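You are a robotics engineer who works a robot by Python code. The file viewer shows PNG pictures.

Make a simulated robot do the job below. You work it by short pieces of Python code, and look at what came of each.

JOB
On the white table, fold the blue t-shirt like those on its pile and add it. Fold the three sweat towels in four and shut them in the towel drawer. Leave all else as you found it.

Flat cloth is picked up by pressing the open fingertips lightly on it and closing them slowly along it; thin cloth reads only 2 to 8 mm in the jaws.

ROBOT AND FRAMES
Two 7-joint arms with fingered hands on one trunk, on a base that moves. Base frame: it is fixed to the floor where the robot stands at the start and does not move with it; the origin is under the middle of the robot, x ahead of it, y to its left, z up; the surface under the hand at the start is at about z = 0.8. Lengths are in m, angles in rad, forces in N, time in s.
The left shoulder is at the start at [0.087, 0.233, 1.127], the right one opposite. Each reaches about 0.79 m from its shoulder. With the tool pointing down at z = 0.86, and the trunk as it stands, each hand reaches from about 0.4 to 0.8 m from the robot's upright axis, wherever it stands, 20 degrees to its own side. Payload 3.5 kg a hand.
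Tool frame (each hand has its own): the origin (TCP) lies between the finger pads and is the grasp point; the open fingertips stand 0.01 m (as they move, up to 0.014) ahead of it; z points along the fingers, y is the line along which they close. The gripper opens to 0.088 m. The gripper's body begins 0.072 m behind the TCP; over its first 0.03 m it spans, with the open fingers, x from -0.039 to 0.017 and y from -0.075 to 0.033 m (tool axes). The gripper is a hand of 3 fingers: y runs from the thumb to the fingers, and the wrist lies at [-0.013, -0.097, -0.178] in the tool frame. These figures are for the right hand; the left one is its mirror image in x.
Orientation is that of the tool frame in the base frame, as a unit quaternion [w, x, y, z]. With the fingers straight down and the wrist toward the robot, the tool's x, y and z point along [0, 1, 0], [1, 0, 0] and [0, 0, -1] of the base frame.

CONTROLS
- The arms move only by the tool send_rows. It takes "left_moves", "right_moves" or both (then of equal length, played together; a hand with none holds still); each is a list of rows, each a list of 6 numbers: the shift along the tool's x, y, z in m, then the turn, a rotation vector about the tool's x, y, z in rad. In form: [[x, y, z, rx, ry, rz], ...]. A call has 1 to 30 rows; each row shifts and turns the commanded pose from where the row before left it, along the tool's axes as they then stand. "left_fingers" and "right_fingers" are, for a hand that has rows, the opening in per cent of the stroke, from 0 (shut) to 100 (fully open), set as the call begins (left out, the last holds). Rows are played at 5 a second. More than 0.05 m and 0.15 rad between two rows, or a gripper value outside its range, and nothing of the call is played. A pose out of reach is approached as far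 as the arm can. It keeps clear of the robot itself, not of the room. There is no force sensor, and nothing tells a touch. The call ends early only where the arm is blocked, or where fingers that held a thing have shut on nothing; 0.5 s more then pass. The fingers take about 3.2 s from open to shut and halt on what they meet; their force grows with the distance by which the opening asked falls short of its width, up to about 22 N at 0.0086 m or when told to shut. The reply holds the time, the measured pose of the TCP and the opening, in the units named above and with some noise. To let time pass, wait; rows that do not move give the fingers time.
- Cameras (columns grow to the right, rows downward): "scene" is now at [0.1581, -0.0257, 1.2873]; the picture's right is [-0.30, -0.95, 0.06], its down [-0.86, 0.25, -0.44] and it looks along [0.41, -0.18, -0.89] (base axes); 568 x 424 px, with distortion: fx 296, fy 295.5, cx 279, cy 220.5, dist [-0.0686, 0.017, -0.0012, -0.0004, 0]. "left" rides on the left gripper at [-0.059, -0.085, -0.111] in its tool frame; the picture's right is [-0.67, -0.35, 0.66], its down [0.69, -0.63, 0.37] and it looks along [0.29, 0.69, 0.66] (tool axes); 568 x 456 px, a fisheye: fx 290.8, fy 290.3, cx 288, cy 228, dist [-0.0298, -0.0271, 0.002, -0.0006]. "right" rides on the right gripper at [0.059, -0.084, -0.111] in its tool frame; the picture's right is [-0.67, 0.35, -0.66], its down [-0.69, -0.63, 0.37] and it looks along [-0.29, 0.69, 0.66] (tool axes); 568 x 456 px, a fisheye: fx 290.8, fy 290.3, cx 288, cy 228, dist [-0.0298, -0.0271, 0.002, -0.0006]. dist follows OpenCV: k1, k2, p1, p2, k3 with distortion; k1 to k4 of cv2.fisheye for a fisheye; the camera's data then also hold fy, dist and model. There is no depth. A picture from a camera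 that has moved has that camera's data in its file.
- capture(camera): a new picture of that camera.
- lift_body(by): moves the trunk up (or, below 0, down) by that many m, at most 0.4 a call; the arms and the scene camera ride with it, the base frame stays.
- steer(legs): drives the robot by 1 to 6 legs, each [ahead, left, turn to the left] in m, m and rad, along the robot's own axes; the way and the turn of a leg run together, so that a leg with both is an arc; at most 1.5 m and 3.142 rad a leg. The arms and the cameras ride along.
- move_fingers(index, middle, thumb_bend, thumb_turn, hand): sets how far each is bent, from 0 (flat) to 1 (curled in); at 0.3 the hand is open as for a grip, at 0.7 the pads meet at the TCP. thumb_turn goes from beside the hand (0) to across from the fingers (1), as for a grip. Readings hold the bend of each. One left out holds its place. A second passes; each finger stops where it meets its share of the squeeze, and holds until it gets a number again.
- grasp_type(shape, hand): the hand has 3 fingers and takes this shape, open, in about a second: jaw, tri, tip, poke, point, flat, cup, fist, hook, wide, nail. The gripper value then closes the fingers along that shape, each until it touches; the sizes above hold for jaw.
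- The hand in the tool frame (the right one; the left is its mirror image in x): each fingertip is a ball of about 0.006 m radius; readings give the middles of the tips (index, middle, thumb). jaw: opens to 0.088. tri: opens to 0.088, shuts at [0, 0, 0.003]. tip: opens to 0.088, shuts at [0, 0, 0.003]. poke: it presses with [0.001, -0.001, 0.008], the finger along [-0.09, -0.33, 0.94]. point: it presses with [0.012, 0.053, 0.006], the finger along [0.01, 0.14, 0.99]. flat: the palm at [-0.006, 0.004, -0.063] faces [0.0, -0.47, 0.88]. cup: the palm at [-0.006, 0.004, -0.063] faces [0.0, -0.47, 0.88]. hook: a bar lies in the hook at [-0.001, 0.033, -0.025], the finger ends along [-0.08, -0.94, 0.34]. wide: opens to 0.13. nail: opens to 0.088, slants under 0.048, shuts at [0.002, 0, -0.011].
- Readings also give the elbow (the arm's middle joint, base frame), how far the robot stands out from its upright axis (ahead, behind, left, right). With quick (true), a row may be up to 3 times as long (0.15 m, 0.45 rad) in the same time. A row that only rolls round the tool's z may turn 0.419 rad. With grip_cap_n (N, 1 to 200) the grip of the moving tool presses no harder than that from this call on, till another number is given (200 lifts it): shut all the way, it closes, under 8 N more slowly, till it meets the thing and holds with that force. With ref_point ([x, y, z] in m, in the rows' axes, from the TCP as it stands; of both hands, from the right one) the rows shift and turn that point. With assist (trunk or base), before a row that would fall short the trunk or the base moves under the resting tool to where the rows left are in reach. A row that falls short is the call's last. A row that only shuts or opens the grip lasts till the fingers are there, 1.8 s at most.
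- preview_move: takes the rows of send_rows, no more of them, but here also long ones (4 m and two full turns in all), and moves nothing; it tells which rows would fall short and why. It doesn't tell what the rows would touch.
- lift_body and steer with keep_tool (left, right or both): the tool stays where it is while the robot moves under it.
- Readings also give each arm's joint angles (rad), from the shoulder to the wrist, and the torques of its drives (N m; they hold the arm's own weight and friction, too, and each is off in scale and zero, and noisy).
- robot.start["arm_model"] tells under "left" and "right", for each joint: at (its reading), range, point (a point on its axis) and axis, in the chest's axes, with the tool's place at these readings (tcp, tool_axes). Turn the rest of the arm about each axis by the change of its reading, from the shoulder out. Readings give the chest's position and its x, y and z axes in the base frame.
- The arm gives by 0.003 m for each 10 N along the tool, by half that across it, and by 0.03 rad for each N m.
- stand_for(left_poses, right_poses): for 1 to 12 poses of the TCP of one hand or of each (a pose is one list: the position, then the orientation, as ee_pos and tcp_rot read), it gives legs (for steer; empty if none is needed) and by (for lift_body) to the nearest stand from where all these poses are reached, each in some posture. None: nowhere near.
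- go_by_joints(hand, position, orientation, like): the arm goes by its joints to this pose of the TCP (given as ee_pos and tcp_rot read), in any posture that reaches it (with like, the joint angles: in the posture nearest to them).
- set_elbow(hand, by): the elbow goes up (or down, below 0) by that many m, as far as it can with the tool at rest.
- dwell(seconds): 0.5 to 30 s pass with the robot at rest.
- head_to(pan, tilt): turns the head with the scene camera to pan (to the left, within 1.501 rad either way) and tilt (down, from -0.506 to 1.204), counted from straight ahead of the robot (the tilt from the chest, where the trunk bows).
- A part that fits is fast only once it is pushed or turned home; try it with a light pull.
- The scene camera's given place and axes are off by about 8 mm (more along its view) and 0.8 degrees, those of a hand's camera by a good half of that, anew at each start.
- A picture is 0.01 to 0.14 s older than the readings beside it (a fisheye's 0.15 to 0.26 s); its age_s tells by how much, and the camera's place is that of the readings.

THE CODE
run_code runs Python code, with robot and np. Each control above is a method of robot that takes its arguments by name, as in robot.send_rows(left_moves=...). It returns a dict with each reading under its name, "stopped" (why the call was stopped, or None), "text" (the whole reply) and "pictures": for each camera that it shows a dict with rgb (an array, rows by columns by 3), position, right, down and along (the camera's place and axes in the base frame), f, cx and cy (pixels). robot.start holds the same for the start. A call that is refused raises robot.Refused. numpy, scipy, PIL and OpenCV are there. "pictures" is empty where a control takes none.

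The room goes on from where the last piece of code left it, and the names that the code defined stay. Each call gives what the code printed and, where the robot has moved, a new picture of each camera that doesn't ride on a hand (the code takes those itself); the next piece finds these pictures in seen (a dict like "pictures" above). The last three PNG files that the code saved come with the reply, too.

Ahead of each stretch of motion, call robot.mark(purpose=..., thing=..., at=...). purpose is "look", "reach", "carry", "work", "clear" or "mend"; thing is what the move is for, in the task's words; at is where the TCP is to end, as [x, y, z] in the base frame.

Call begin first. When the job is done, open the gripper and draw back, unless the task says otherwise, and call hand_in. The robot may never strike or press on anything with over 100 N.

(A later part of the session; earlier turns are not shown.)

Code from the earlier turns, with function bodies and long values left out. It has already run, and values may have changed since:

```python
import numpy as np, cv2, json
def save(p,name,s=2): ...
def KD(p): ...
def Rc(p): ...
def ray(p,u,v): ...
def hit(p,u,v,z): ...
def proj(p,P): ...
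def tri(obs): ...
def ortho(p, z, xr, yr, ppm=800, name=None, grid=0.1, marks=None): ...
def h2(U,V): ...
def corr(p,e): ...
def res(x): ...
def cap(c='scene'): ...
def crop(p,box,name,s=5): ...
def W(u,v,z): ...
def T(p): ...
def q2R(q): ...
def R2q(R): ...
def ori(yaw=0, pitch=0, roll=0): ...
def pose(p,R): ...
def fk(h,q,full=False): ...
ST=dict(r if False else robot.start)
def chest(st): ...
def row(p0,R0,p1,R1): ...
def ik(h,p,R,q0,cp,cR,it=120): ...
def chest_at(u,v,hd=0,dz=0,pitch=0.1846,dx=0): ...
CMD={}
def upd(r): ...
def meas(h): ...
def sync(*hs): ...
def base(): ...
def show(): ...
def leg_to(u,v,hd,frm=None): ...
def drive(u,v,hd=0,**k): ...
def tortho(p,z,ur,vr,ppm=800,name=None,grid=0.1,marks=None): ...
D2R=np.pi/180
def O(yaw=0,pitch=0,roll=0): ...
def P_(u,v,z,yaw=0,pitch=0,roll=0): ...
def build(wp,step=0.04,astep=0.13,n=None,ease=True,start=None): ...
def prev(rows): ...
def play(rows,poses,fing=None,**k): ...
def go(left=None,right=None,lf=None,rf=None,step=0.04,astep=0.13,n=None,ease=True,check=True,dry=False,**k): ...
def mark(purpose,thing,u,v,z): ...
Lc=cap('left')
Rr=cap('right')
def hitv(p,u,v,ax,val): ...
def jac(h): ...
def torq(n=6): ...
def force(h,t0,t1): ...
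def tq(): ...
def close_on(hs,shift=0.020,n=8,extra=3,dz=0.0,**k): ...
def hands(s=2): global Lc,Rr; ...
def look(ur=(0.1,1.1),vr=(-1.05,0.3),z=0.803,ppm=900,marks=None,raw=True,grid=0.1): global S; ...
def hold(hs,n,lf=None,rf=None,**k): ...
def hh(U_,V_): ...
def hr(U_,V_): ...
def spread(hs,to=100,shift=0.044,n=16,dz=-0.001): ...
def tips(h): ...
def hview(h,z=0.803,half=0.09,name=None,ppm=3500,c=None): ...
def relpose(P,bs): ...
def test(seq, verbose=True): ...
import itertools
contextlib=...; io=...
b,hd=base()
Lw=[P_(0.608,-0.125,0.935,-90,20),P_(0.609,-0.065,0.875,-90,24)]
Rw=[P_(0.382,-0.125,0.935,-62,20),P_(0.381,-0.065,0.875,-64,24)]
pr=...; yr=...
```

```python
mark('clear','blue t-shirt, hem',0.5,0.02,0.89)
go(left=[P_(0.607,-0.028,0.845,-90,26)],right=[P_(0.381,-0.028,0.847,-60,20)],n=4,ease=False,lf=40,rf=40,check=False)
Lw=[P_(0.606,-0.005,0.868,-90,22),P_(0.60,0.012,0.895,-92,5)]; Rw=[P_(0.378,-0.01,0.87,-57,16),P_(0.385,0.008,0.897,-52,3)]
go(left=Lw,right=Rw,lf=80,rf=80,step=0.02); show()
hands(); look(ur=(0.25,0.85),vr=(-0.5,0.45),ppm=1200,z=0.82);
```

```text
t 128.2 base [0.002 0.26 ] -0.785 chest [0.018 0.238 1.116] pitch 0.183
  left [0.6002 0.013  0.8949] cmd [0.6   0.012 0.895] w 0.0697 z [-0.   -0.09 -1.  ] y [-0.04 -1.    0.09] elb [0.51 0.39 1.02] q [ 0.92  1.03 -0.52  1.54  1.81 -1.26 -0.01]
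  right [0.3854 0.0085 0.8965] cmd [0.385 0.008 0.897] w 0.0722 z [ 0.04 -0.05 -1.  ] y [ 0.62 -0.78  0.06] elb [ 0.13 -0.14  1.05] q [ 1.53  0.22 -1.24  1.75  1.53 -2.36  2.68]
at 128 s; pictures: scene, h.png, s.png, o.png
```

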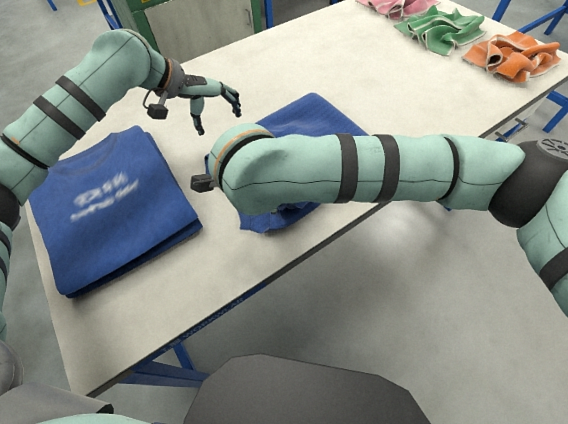

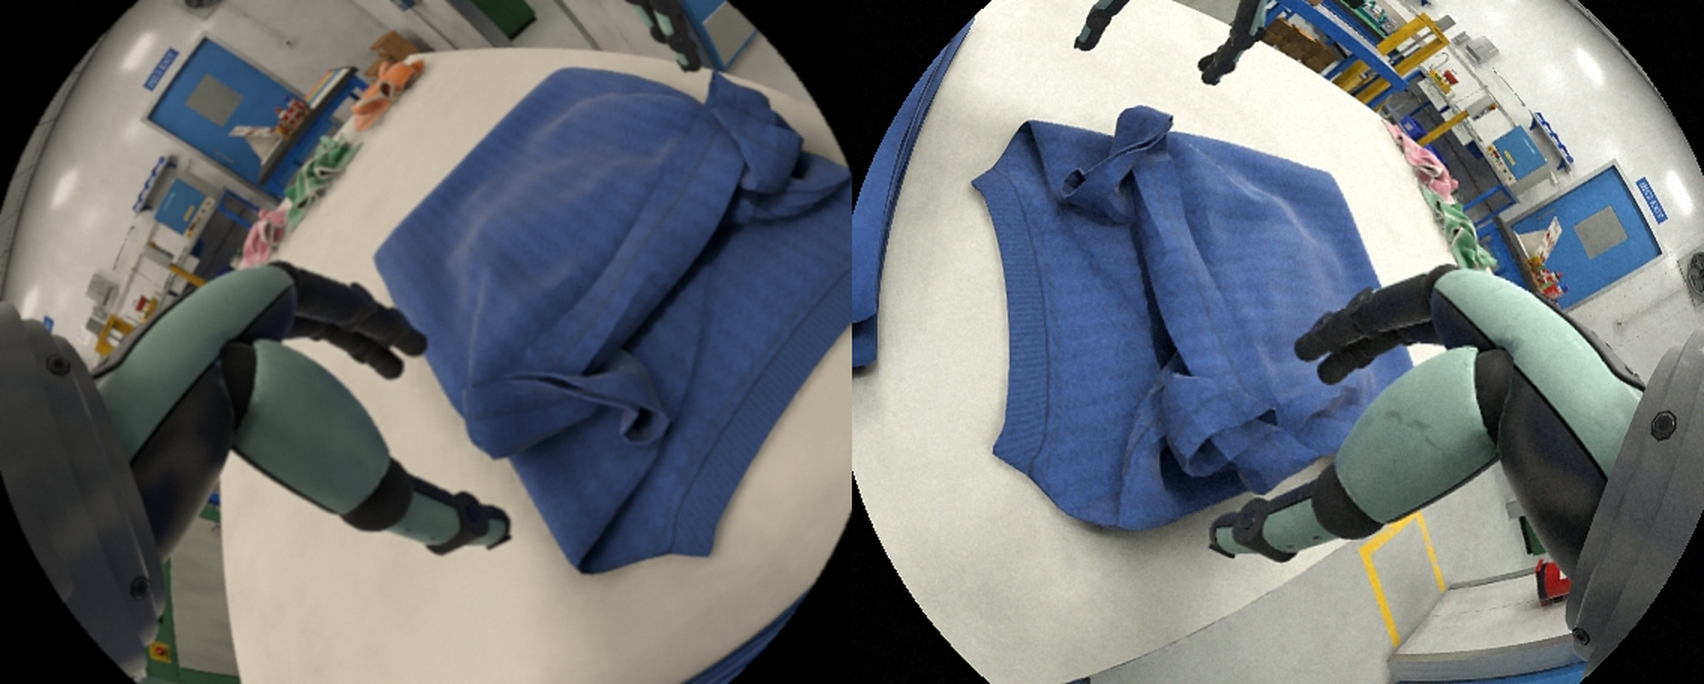

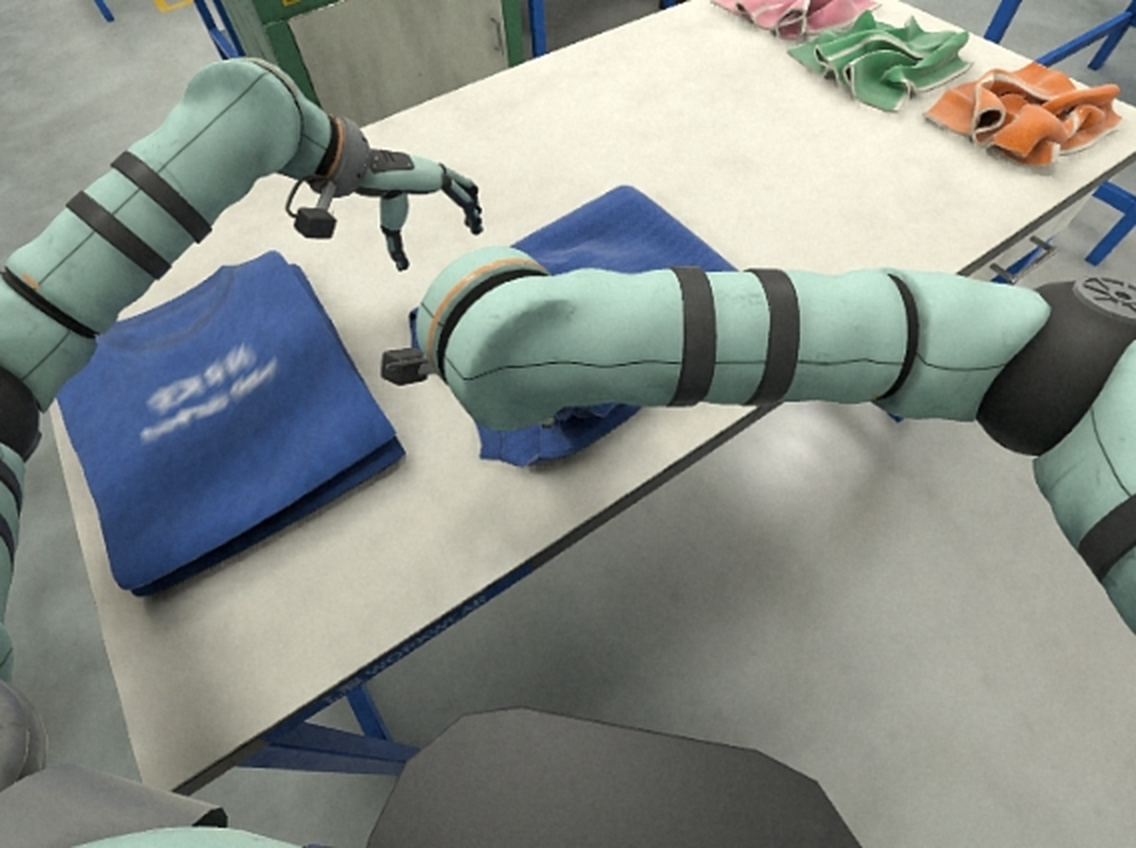

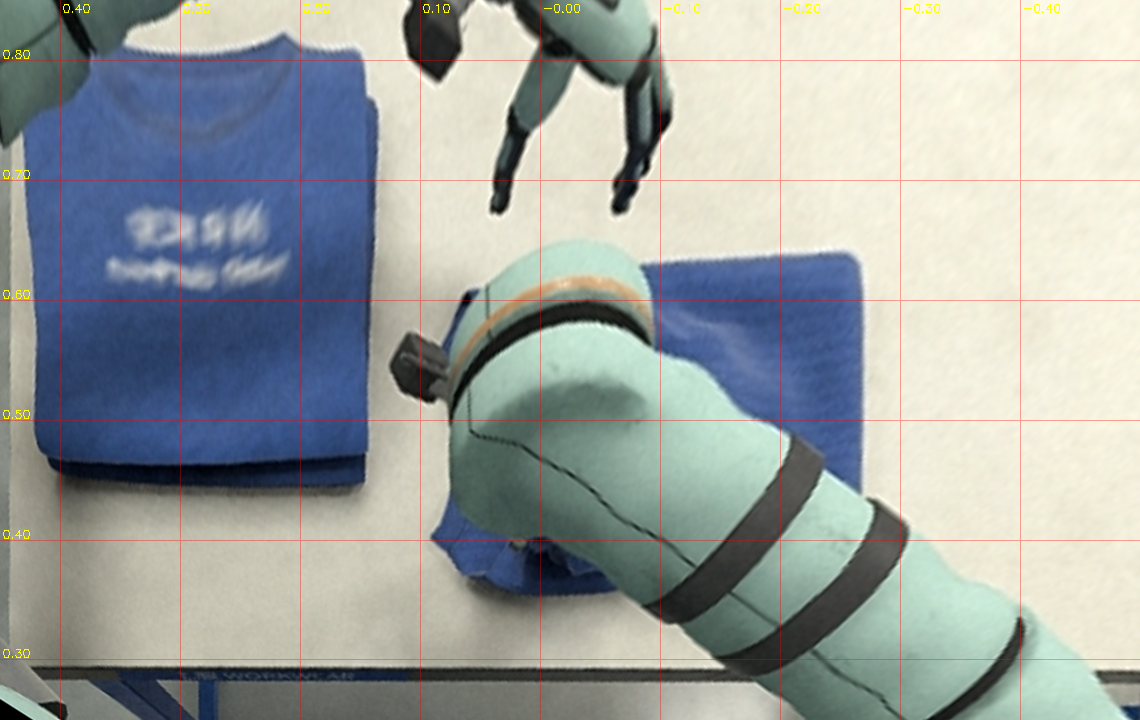

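```python
a=tortho(Lc,0.825,(0.32,0.68),(-0.2,0.12),2400,'l.png',0.05); b=tortho(Rr,0.825,(0.32,0.68),(-0.2,0.12),2400,'r.png',0.05)
print(T(Lc['position']),T(Rr['position']))
for nm,a,b in [('far shoulder',(585,572),(1029,121)),('far collar tip',(711,555),(973,182)),('flap tip',(627,436),(1068,180)),('far hem bend',(495,458),(1135,107)),('far fold corner',(375,257),(1331,172)),('near flap',(776,192),(1165,372))]:
    X,e=tri([(Lc,*hh(*a)),(Rr,*hr(*b))]); print(nm,T(X).round(3),np.round(e,4))
```

```text
[0.5424 0.1097 0.9994] [0.3767 0.1171 1.0004]
far shoulder [0.61  0.063 0.817] [0.003 0.003]
far collar tip [0.562 0.095 0.805] [0.0015 0.0015]
flap tip [0.559 0.03  0.817] [0.0024 0.0024]
far hem bend [ 0.61  -0.003  0.843] [0.0052 0.0052]
far fold corner [ 0.617 -0.236  0.841] [0.0018 0.0018]
near flap [0.426 0.015 0.843] [0.0029 0.0029]
at 128 s; pictures: l.png, r.png
```

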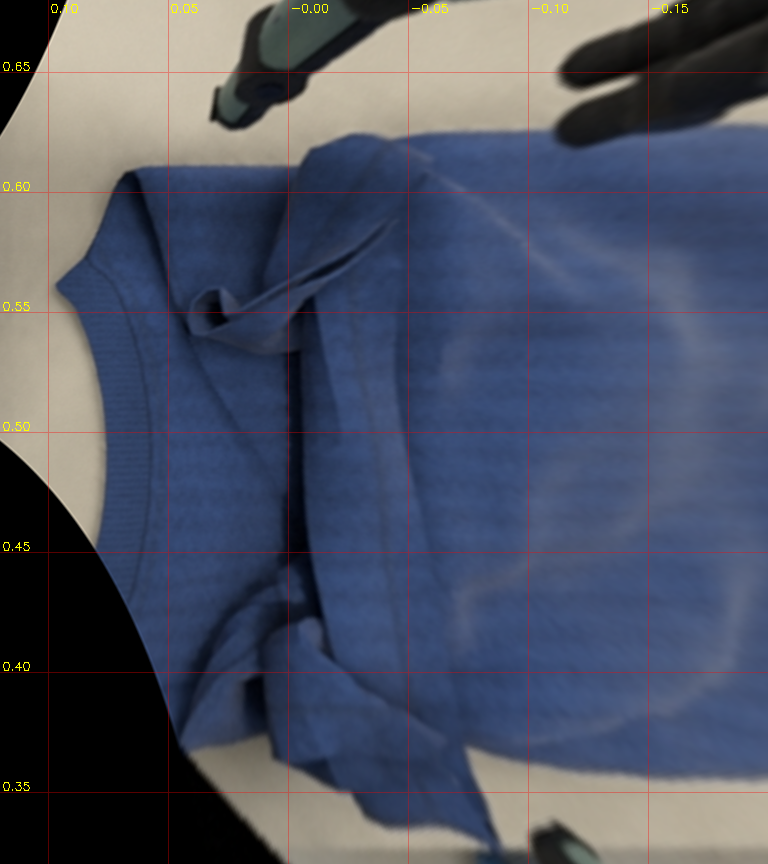

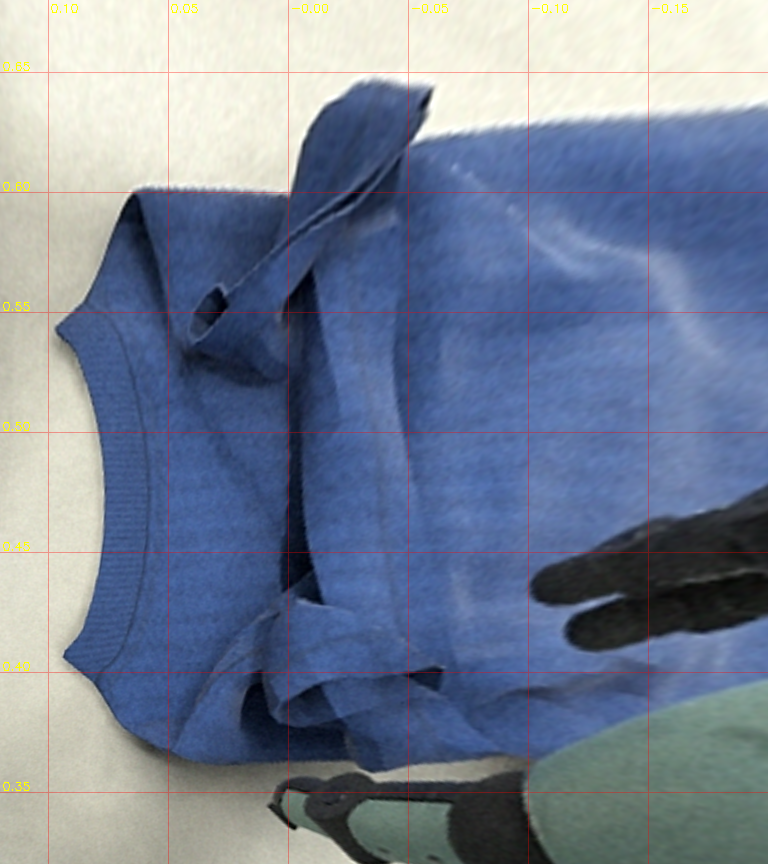

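```python
mark('work','blue t-shirt, brush the curled hem flat',0.5,0.03,0.84)
Lw=[P_(0.594,-0.07,0.885,-90,3),P_(0.594,-0.092,0.862,-90,3),P_(0.594,-0.085,0.838,-90,3)]
Rw=[P_(0.395,-0.08,0.89,-55,3),P_(0.397,-0.105,0.866,-56,3),P_(0.397,-0.098,0.84,-56,3)]
go(left=Lw,right=Rw,lf=4,rf=4,step=0.018)
Lw=[P_(0.594,-0.03,0.833,-90,3),P_(0.594,0.035,0.831,-90,3)]
Rw=[P_(0.397,-0.04,0.838,-56,3),P_(0.397,0.025,0.842,-54,3)]
go(left=Lw,right=Rw,step=0.02)
go(left=[P_(0.594,0.035,0.875,-92,1)],right=[P_(0.395,0.025,0.885,-54,1)],lf=70,rf=70,n=5); show()
hands(); tortho(Lc,0.82,(0.32,0.68),(-0.2,0.12),2400,'l.png',0.05); tortho(Rr,0.82,(0.32,0.68),(-0.2,0.12),2400,'r.png',0.05);
```

```text
t 134.7 base [0.002 0.26 ] -0.785 chest [0.019 0.238 1.116] pitch 0.183
  left [0.5942 0.0358 0.8751] cmd [0.594 0.035 0.875] w 0.0644 z [ 0.01 -0.02 -1.  ] y [-0.03 -1.    0.02] elb [0.51 0.41 1.02] q [ 0.88  1.08 -0.56  1.6   1.79 -1.26  0.03]
  right [0.3951 0.0258 0.8852] cmd [0.395 0.025 0.885] w 0.061 z [ 0.01 -0.01 -1.  ] y [ 0.59 -0.81  0.02] elb [ 0.14 -0.12  1.05] q [ 1.53  0.14 -1.24  1.66  1.55 -2.36  2.69]
at 135 s; pictures: scene, h.png, l.png, r.png
```

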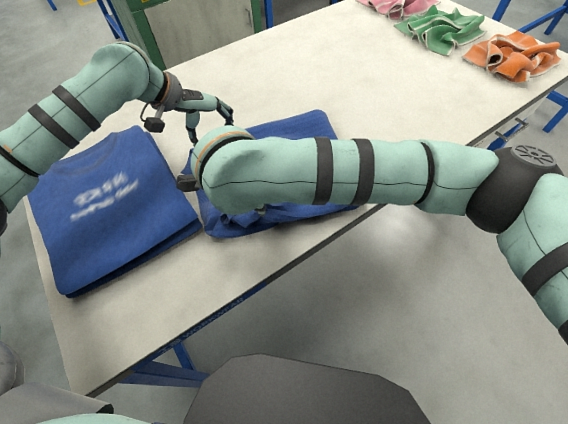

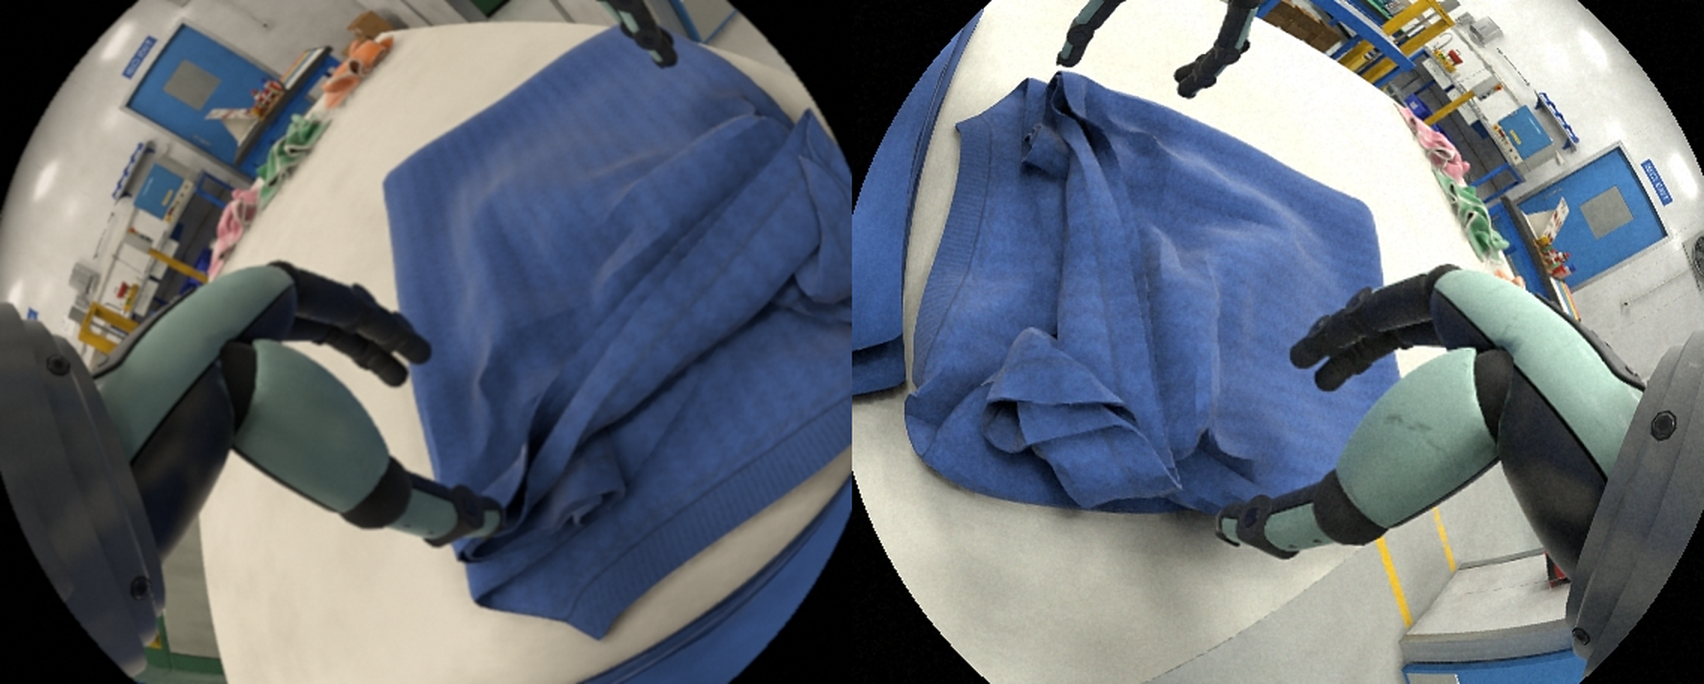

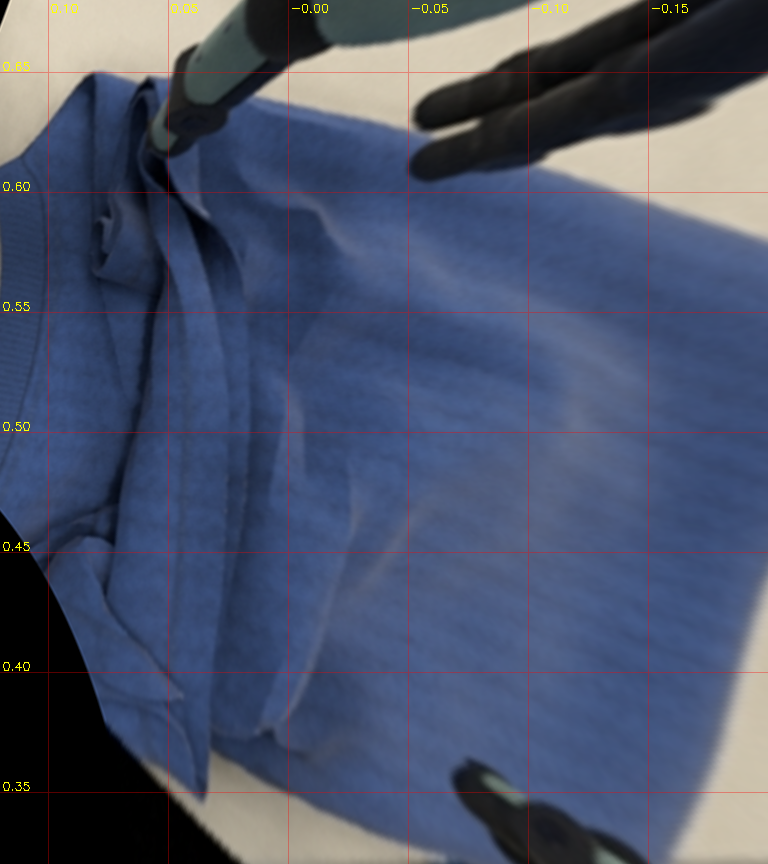

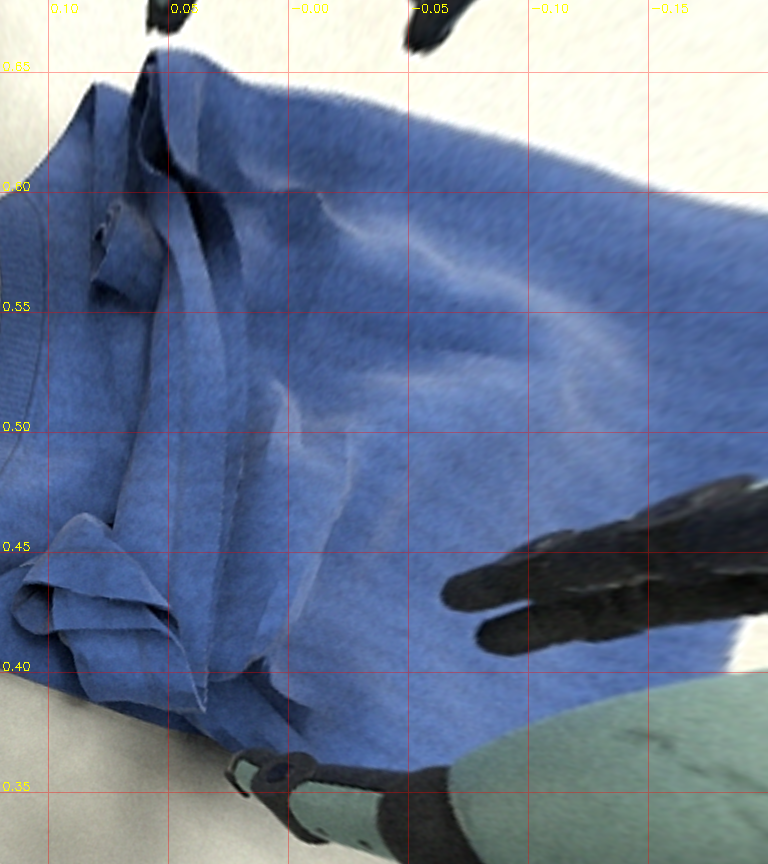

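```python
tortho(Lc,0.82,(0.25,0.72),(-0.3,0.25),1800,'l.png',0.05); tortho(Rr,0.82,(0.25,0.72),(-0.3,0.25),1800,'r.png',0.05);
S=cap(); tortho(S,0.815,(0.25,0.85),(-0.3,0.45),1500,'o.png',0.05)
for nm,a,b in [('far shoulder',(479,603),(1029,78)),('far collar tip',(602,639),(957,124)),('far hem',(466,560),(1058,72)),('far fold corner',(386,178),(1372,208)),('near hem tip',(806,110),(1180,488)),('near bump',(755,117),(1203,430))]:
    X,e=tri([(Lc,*hh(*a)),(Rr,*hr(*b))]); print(nm,T(X).round(3),np.round(e,4))
```

```text
far shoulder [0.651 0.08  0.815] [0.0018 0.0018]
far collar tip [0.612 0.126 0.804] [0.0012 0.0012]
far hem [0.635 0.065 0.834] [0.0015 0.0015]
far fold corner [ 0.553 -0.218  0.842] [0.0021 0.0021]
near hem tip [0.385 0.052 0.852] [0.0005 0.0005]
near bump [0.404 0.029 0.847] [0.0016 0.0016]
at 135 s; pictures: l.png, r.png, o.png
```

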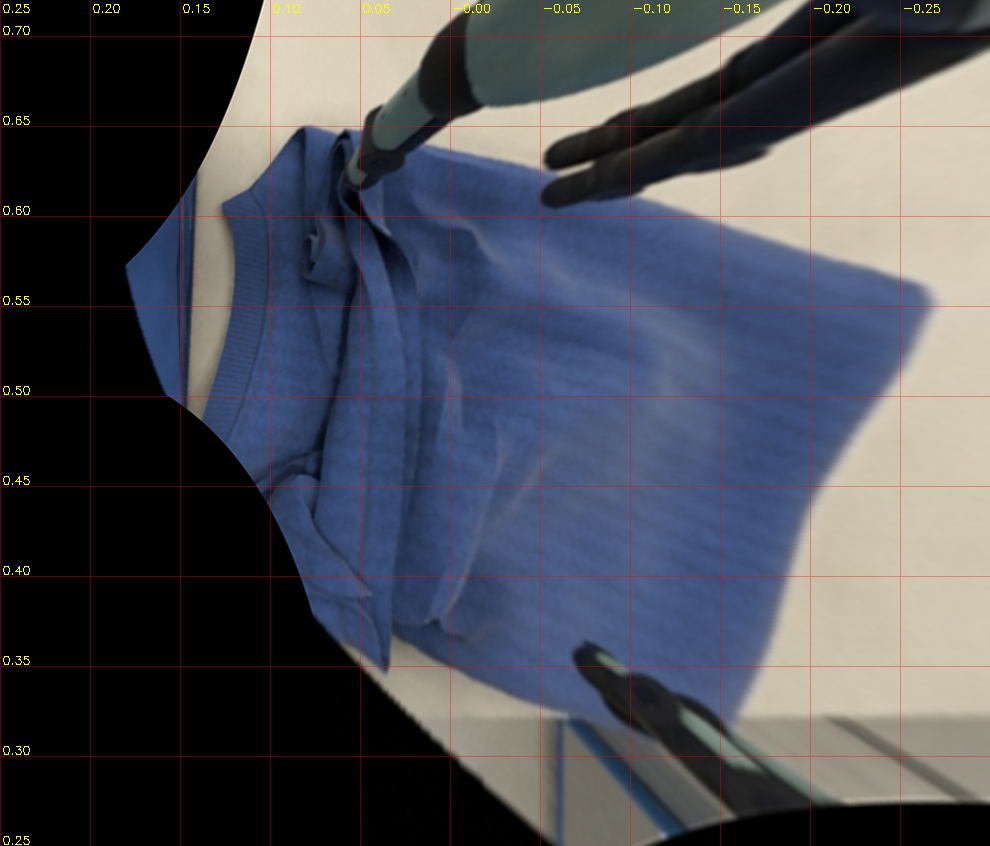

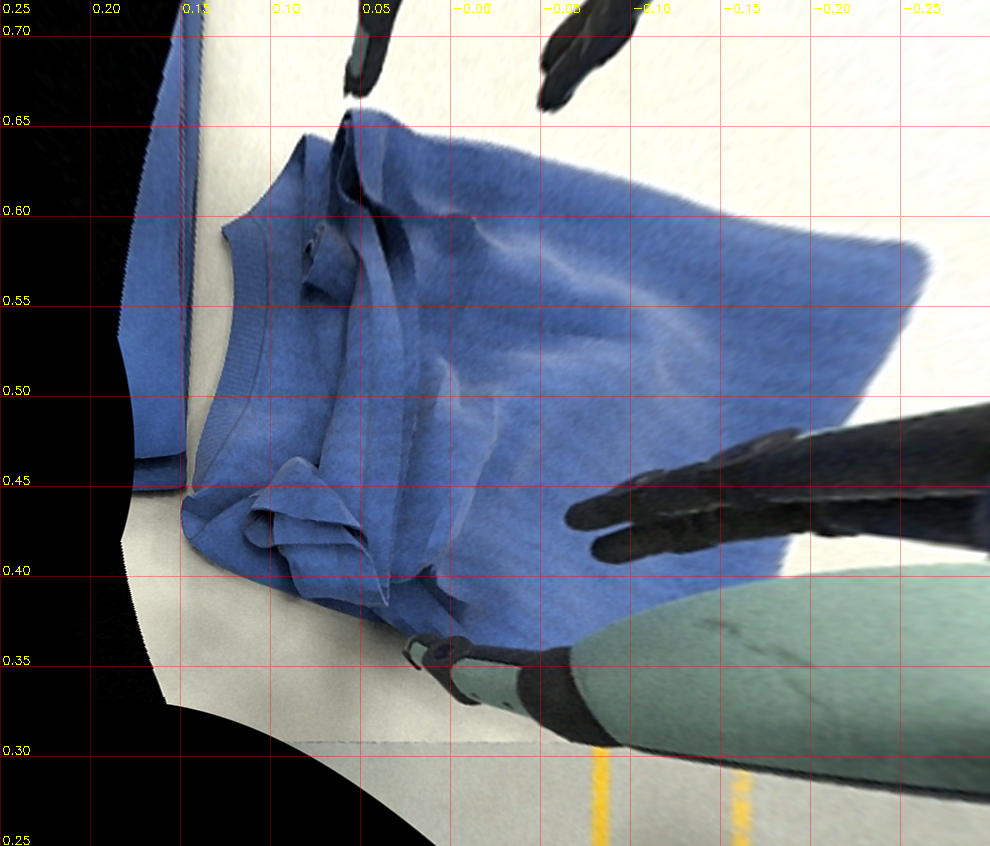

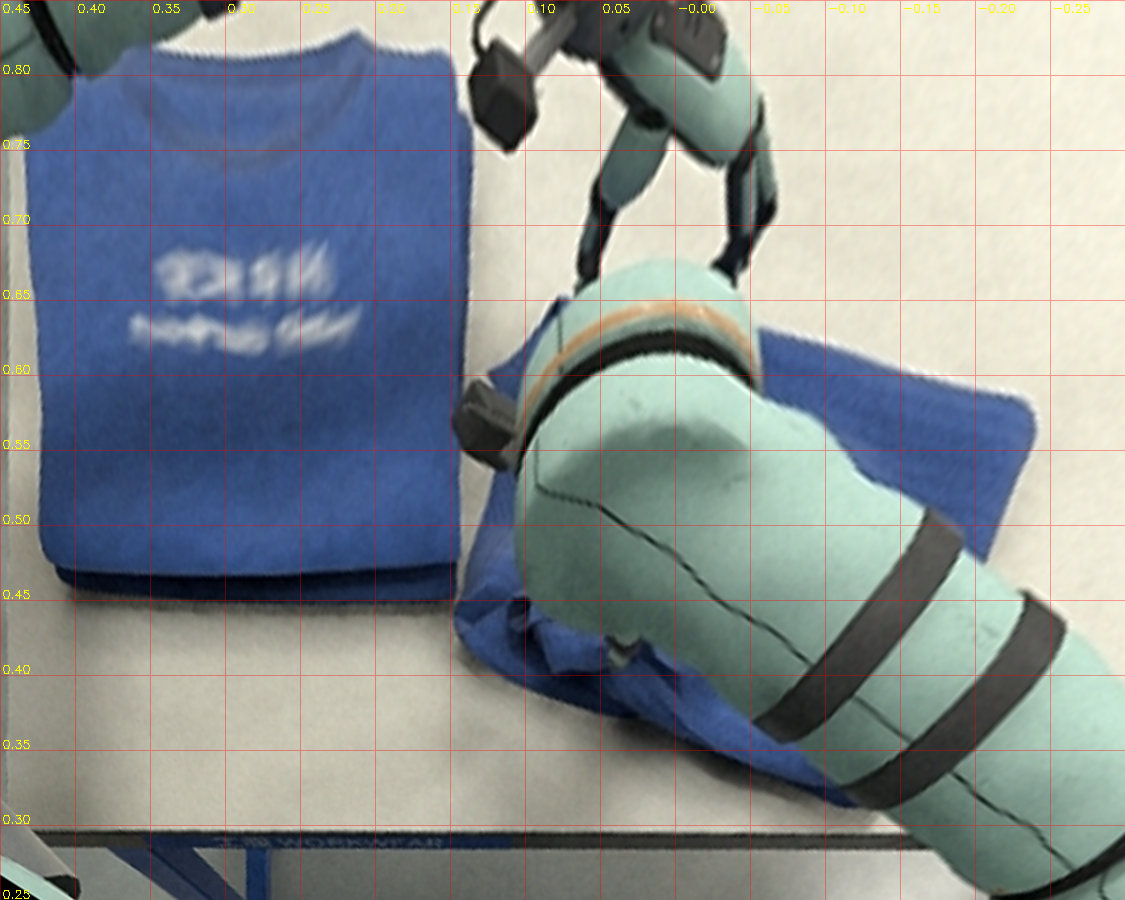

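```python
def short(rows):
    f=io.StringIO()
    with contextlib.redirect_stdout(f): ok=test(rows)
    return ' | '.join(l[:105] for l in f.getvalue().strip().split('\n'))
for (ub,vb,hd),yr,pr in itertools.product([(0.01,0.12,-45),(0.0,0.18,-55),(0.0,0.2,-65),(-0.05,0.12,-55)],(-80,-95,-107),(-35,)):
    b0=(ub,vb,hd)
    rows=[(b0,P_(0.535,-0.20,0.9,-107,-15),P_(0.335,-0.135,0.9,-60,-15)),(b0,P_(0.535,-0.205,0.82,-107,pr),P_(0.335,-0.14,0.82,yr,pr)),
      (b0,P_(0.56,-0.13,1.0,-107,-10),P_(0.36,-0.065,1.0,yr+10,-10))]
    print(b0,yr,pr,short(rows))
```

```text
(0.01, 0.12, -45) -80 -35 every row is in reach
(0.01, 0.12, -45) -95 -35 every row is in reach
(0.01, 0.12, -45) -107 -35 right hand would fall short: row 3 (row 3: the arm would meet the robot's body; short by 0.049 m and 0.12
(0.0, 0.18, -55) -80 -35 every row is in reach
(0.0, 0.18, -55) -95 -35 every row is in reach
(0.0, 0.18, -55) -107 -35 right hand would fall short: row 3 (row 3: the arm would meet the robot's body; short by 0.023 m and 0.05
(0.0, 0.2, -65) -80 -35 right hand would fall short: row 3 (row 3: the arm would meet the robot's body; short by 0.012 m and 0.03
(0.0, 0.2, -65) -95 -35 right hand would fall short: row 3 (row 3: the arm would meet the robot's body; short by 0.049 m and 0.12
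(0.0, 0.2, -65) -107 -35 right hand would fall short: row 3 (row 3: the arm would meet the robot's body; short by 0.062 m and 0.15
(-0.05, 0.12, -55) -80 -35 right hand would fall short: row 3 (row 3: the arm would meet the robot's body; short by 0.062 m and 0.15
(-0.05, 0.12, -55) -95 -35 right hand would fall short: row 3 (row 3: the arm would meet the robot's body; short by 0.086 m and 0.20
(-0.05, 0.12, -55) -107 -35 right hand would fall short: row 3 (row 3: the arm would meet the robot's body; short by 0.101 m and 0.22
at 135 s; pictures: scene
```

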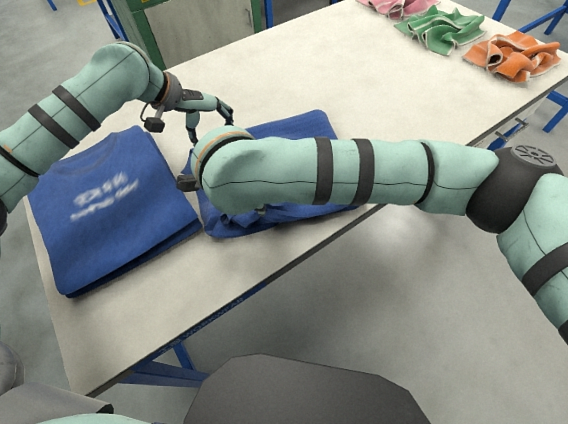

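```python
mark('reach','folded blue t-shirt, folded end',0.43,-0.19,0.87)
drive(0.01,0.11,-45*D2R)
Lw=[P_(0.56,-0.17,0.895,-100,-18),P_(0.527,-0.222,0.88,-107,-40)]; Rw=[P_(0.37,-0.135,0.90,-70,-18),P_(0.335,-0.16,0.88,-93,-40)]
go(left=Lw,right=Rw,lf=66,rf=66); show()
hands(); look(ur=(0.2,0.75),vr=(-0.35,0.3),ppm=1500,z=0.82,grid=0.05);
```

```text
t 139.7 base [0.008 0.107] -0.784 chest [0.026 0.086 1.115] pitch 0.184
  left [ 0.5272 -0.223   0.8798] cmd [ 0.527 -0.222  0.88 ] w 0.0612 z [ 0.19  0.62 -0.76] y [-0.23 -0.73 -0.64] elb [0.46 0.02 1.08] q [ 1.54  0.48 -1.07  0.87  1.98 -2.01  0.25]
  right [ 0.3349 -0.1597  0.8796] cmd [ 0.335 -0.16   0.88 ] w 0.0577 z [ 0.03  0.64 -0.76] y [-0.04 -0.76 -0.64] elb [ 0.08 -0.36  1.06] q [ 1.45  0.5  -1.13  1.72  2.06 -2.01  2.98]
at 140 s; pictures: scene, h.png, s.png, o.png
```

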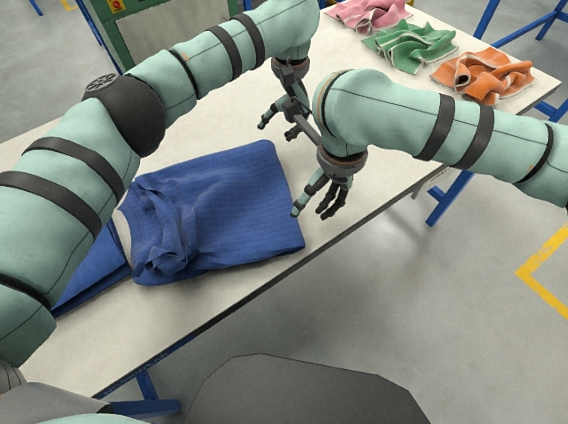

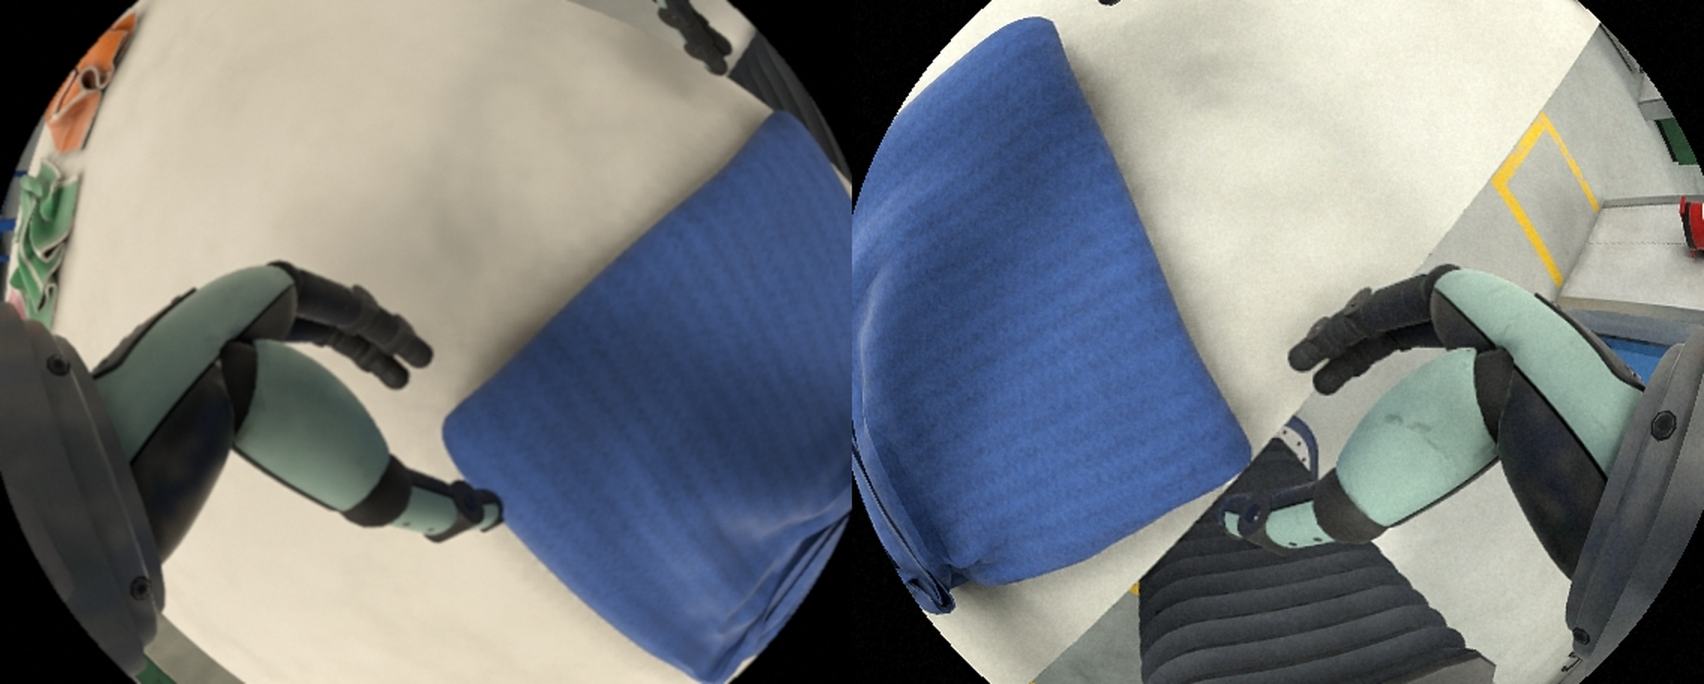

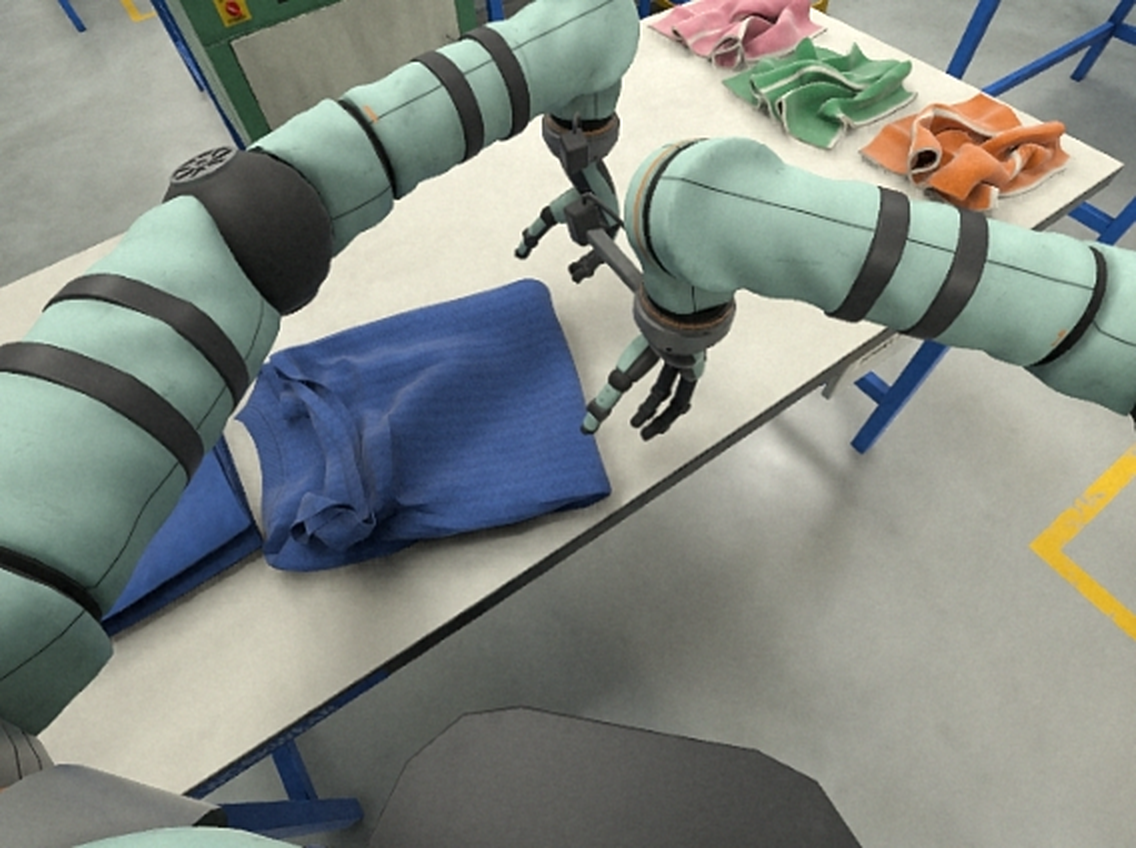

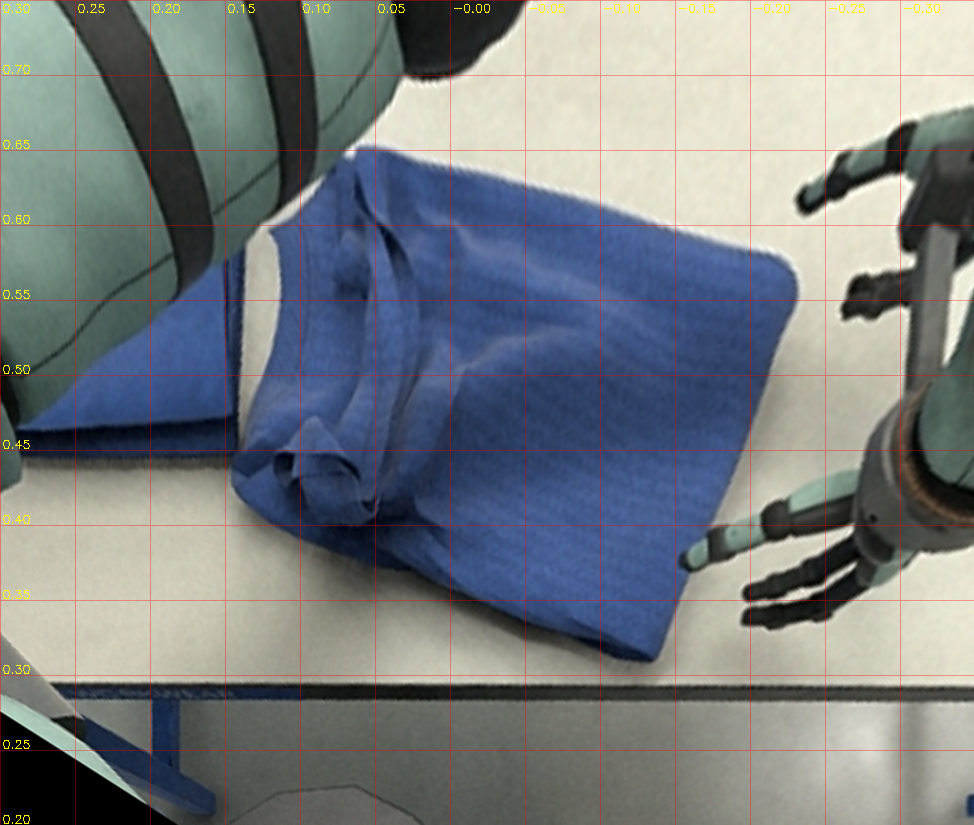

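```python
X,e=tri([(Lc,*hh(447,420)),(Rr,*hr(1047,20)),(S,*h2(543,283))]); print('far',T(X).round(3),np.round(e,4))
X,e=tri([(Lc,*hh(781,112)),(Rr,*hr(1250,455)),(S,*h2(610,491))]); print('near',T(X).round(3),np.round(e,4))
for z in (0.81,0.82,0.83):
    print(z,'L',[T(hit(Lc,*hh(*uv),z))[:2].round(3) for uv in [(490,378),(580,291),(740,150)]],'R',[T(hit(Rr,*hr(*uv),z))[:2].round(3) for uv in [(1075,72),(1150,250),(1225,400)]])
print(T(Lc['position']),T(Rr['position']),tips('left'),tips('right'))
```

```text
far [ 0.541 -0.223  0.839] [0.0021 0.001  0.0019]
near [ 0.311 -0.136  0.822] [0.0005 0.0014 0.0009]
0.81 L [array([ 0.521, -0.218]), array([ 0.462, -0.199]), array([ 0.348, -0.152])] R [array([ 0.515, -0.217]), array([ 0.413, -0.177]), array([ 0.337, -0.147])]
0.82 L [array([ 0.518, -0.217]), array([ 0.462, -0.2  ]), array([ 0.353, -0.155])] R [array([ 0.509, -0.215]), array([ 0.412, -0.176]), array([ 0.339, -0.148])]
0.83 L [array([ 0.515, -0.217]), array([ 0.462, -0.2  ]), array([ 0.359, -0.158])] R [array([ 0.503, -0.212]), array([ 0.411, -0.176]), array([ 0.342, -0.149])]
[ 0.466  -0.2115  1.0207] [ 0.3953 -0.1685  1.0178] [array([ 0.5151, -0.2446,  0.8548]), array([ 0.5291, -0.2486,  0.8544]), array([ 0.5358, -0.1959,  0.9006])] [array([ 0.3386, -0.1837,  0.8538]), array([ 0.3244, -0.1842,  0.8546]), array([ 0.336 , -0.131 ,  0.9009])]
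at 140 s; pictures: none, as the robot has not moved
```

```python
def tcp_for(Ft,R,w,side=+1):
    # TCP that puts the middle of the finger tips (side=+1) or the thumb tip (side=-1) at Ft (table axes)
    return (W(*Ft)-R@np.array([0,side*(0.006+w/2),0.003]),R)
def close_tips(spec,extra=3,rate=0.0055,**k):
    # spec: hand -> (F0,F1,R,w0,side): that tip goes from F0 to F1 while the hand shuts
    n=int(np.ceil(max(s_[3] for s_ in spec.values())/rate)); rows={};poses={}
    for h,(F0,F1,R,w0,side) in spec.items():
        pp=[tcp_for(np.array(F0)+(np.array(F1)-F0)*min(1,(i+1)/n),R,max(0.002,w0-rate*(i+1)),side) for i in range(n+extra)]
        poses[h]=pp; rows[h]=[row(*a,*b) for a,b in zip([CMD[h]]+pp[:-1],pp)]
    return play(rows,poses,{h:0 for h in spec},**k)
sync()
nn=np.array([-0.361,-0.932,0]); CL=np.array([0.520,-0.218,0.8075]); CR=np.array([0.341,-0.148,0.8075])
RL=O(-109,-42); RR=O(-94,-42); wl=ST['left_gripper_width']; wr=ST['right_gripper_width']
go(left=[tcp_for(CL+0.018*nn+[0,0,0.012],RL,wl),tcp_for(CL+0.012*nn+[0,0,0.001],RL,wl)],right=[tcp_for(CR+0.018*nn+[0,0,0.012],RR,wr),tcp_for(CR+0.012*nn+[0,0,0.001],RR,wr)],step=0.015)
t0=tq(); print(tips('left'),tips('right'))
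go(left=[tcp_for(CL-0.010*nn,RL,wl)],right=[tcp_for(CR-0.010*nn,RR,wr)],n=3)
print({h:force(h,t0,tq()).round(1) for h in t0},tips('left'),tips('right')); hands()
```

```text
[array([ 0.5112, -0.2255,  0.8094]), array([ 0.5251, -0.2298,  0.809 ]), array([ 0.5329, -0.1788,  0.8567])] [array([ 0.3423, -0.1586,  0.8078]), array([ 0.3281, -0.1588,  0.8086]), array([ 0.3412, -0.1072,  0.8563])]
{'left': array([-0. , -0.6,  1.2]), 'right': array([ 1.8,  0.9, -2.4])} [array([ 0.5192, -0.2045,  0.8086]), array([ 0.5331, -0.2088,  0.8082]), array([ 0.5409, -0.1577,  0.8559])] [array([ 0.35  , -0.1387,  0.8071]), array([ 0.3358, -0.1388,  0.8079]), array([ 0.3489, -0.0873,  0.8556])]
at 143 s; pictures: scene, h.png
```

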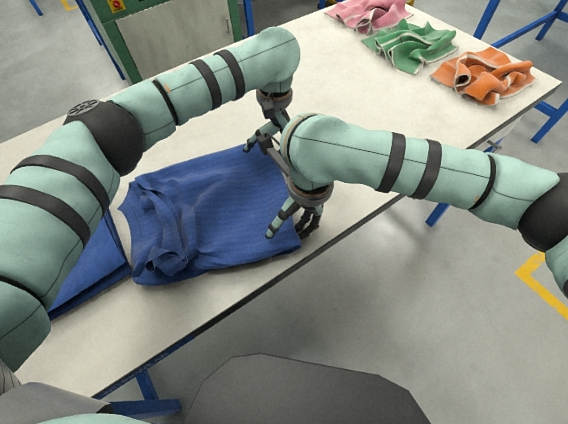

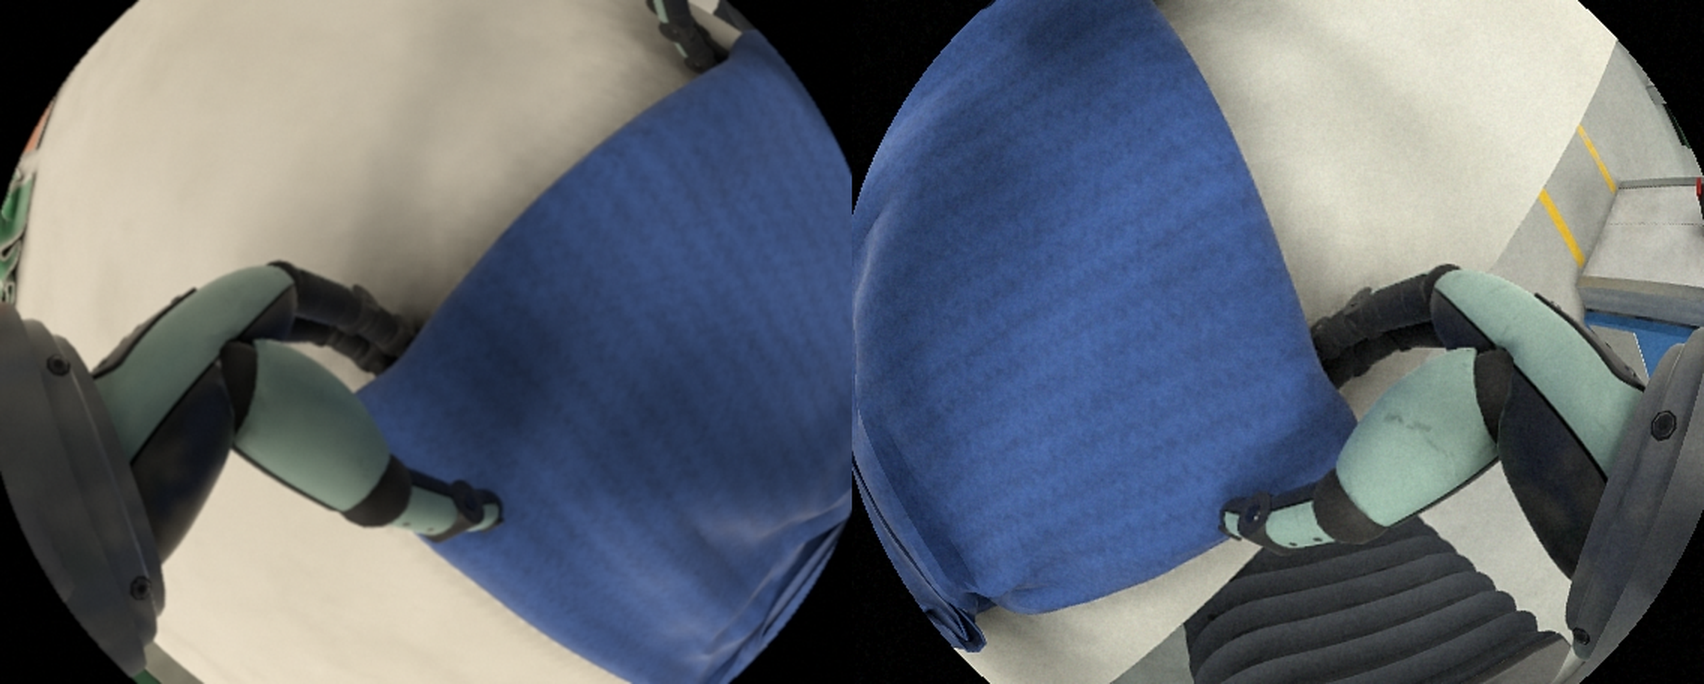

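```python
close_tips({'left':(CL-0.010*nn,CL-0.020*nn,RL,wl,1),'right':(CR-0.010*nn,CR-0.020*nn,RR,wr,1)},extra=4,grip_cap_n=16)
show(); print(ST['left_fingertips'],ST['right_fingertips'])
mark('carry','folded blue t-shirt',0.45,-0.14,0.88)
l=T(CMD['left'][0]); r_=T(CMD['right'][0])
go(left=[P_(l[0]+0.008,l[1]+0.018,0.875,-109,-36)],right=[P_(r_[0]+0.008,r_[1]+0.018,0.875,-92,-36)],n=4); show(); print(ST['left_fingertips'],ST['right_fingertips'])
hands(); S=cap(); save(S,'s.png')
```

```text
t 146.7 base [0.008 0.107] -0.784 chest [0.026 0.086 1.115] pitch 0.184
  left [ 0.5276 -0.195   0.8146] cmd [ 0.5283 -0.1963  0.8144] w 0.0 z [ 0.21  0.63 -0.74] y [-0.24 -0.7  -0.67] elb [0.47 0.04 1.04] q [ 1.4   0.5  -1.09  0.96  1.87 -1.92  0.2 ]
  right [ 0.3482 -0.128   0.8152] cmd [ 0.3484 -0.1262  0.8144] w 0.0 z [ 0.05  0.66 -0.75] y [-0.06 -0.74 -0.67] elb [ 0.09 -0.33  1.01] q [ 1.34  0.37 -1.18  1.62  1.87 -1.92  2.94]
[[-0.004, 0.0008, 0.0034], [0.0107, 0.0001, 0.0036], [0.0009, -0.0158, 0.0025]] [[0.0038, 0.0027, 0.0037], [-0.0113, 0.0028, 0.0043], [-0.0002, -0.0141, 0.0032]]
t 148.1 base [0.008 0.107] -0.784 chest [0.026 0.087 1.115] pitch 0.184
  left [ 0.5367 -0.1765  0.8746] cmd [ 0.5363 -0.1783  0.875 ] w 0.0 z [ 0.19  0.55 -0.81] y [-0.26 -0.77 -0.59] elb [0.5  0.08 1.07] q [ 1.42  0.7  -1.03  1.21  1.99 -1.96  0.29]
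  right [ 0.3565 -0.1095  0.8748] cmd [ 0.3564 -0.1082  0.875 ] w 0.0 z [ 0.02  0.59 -0.81] y [-0.04 -0.81 -0.59] elb [ 0.13 -0.32  1.1 ] q [ 1.66  0.37 -1.34  1.65  2.05 -1.84  3.02]
[[-0.0048, 0.0002, 0.0023], [0.0107, 0.0001, 0.0036], [0.0009, -0.0158, 0.0025]] [[0.0038, 0.0027, 0.0037], [-0.0101, 0.0036, 0.0037], [-0.0002, -0.0141, 0.0032]]
at 148 s; pictures: scene, h.png, s.png
```

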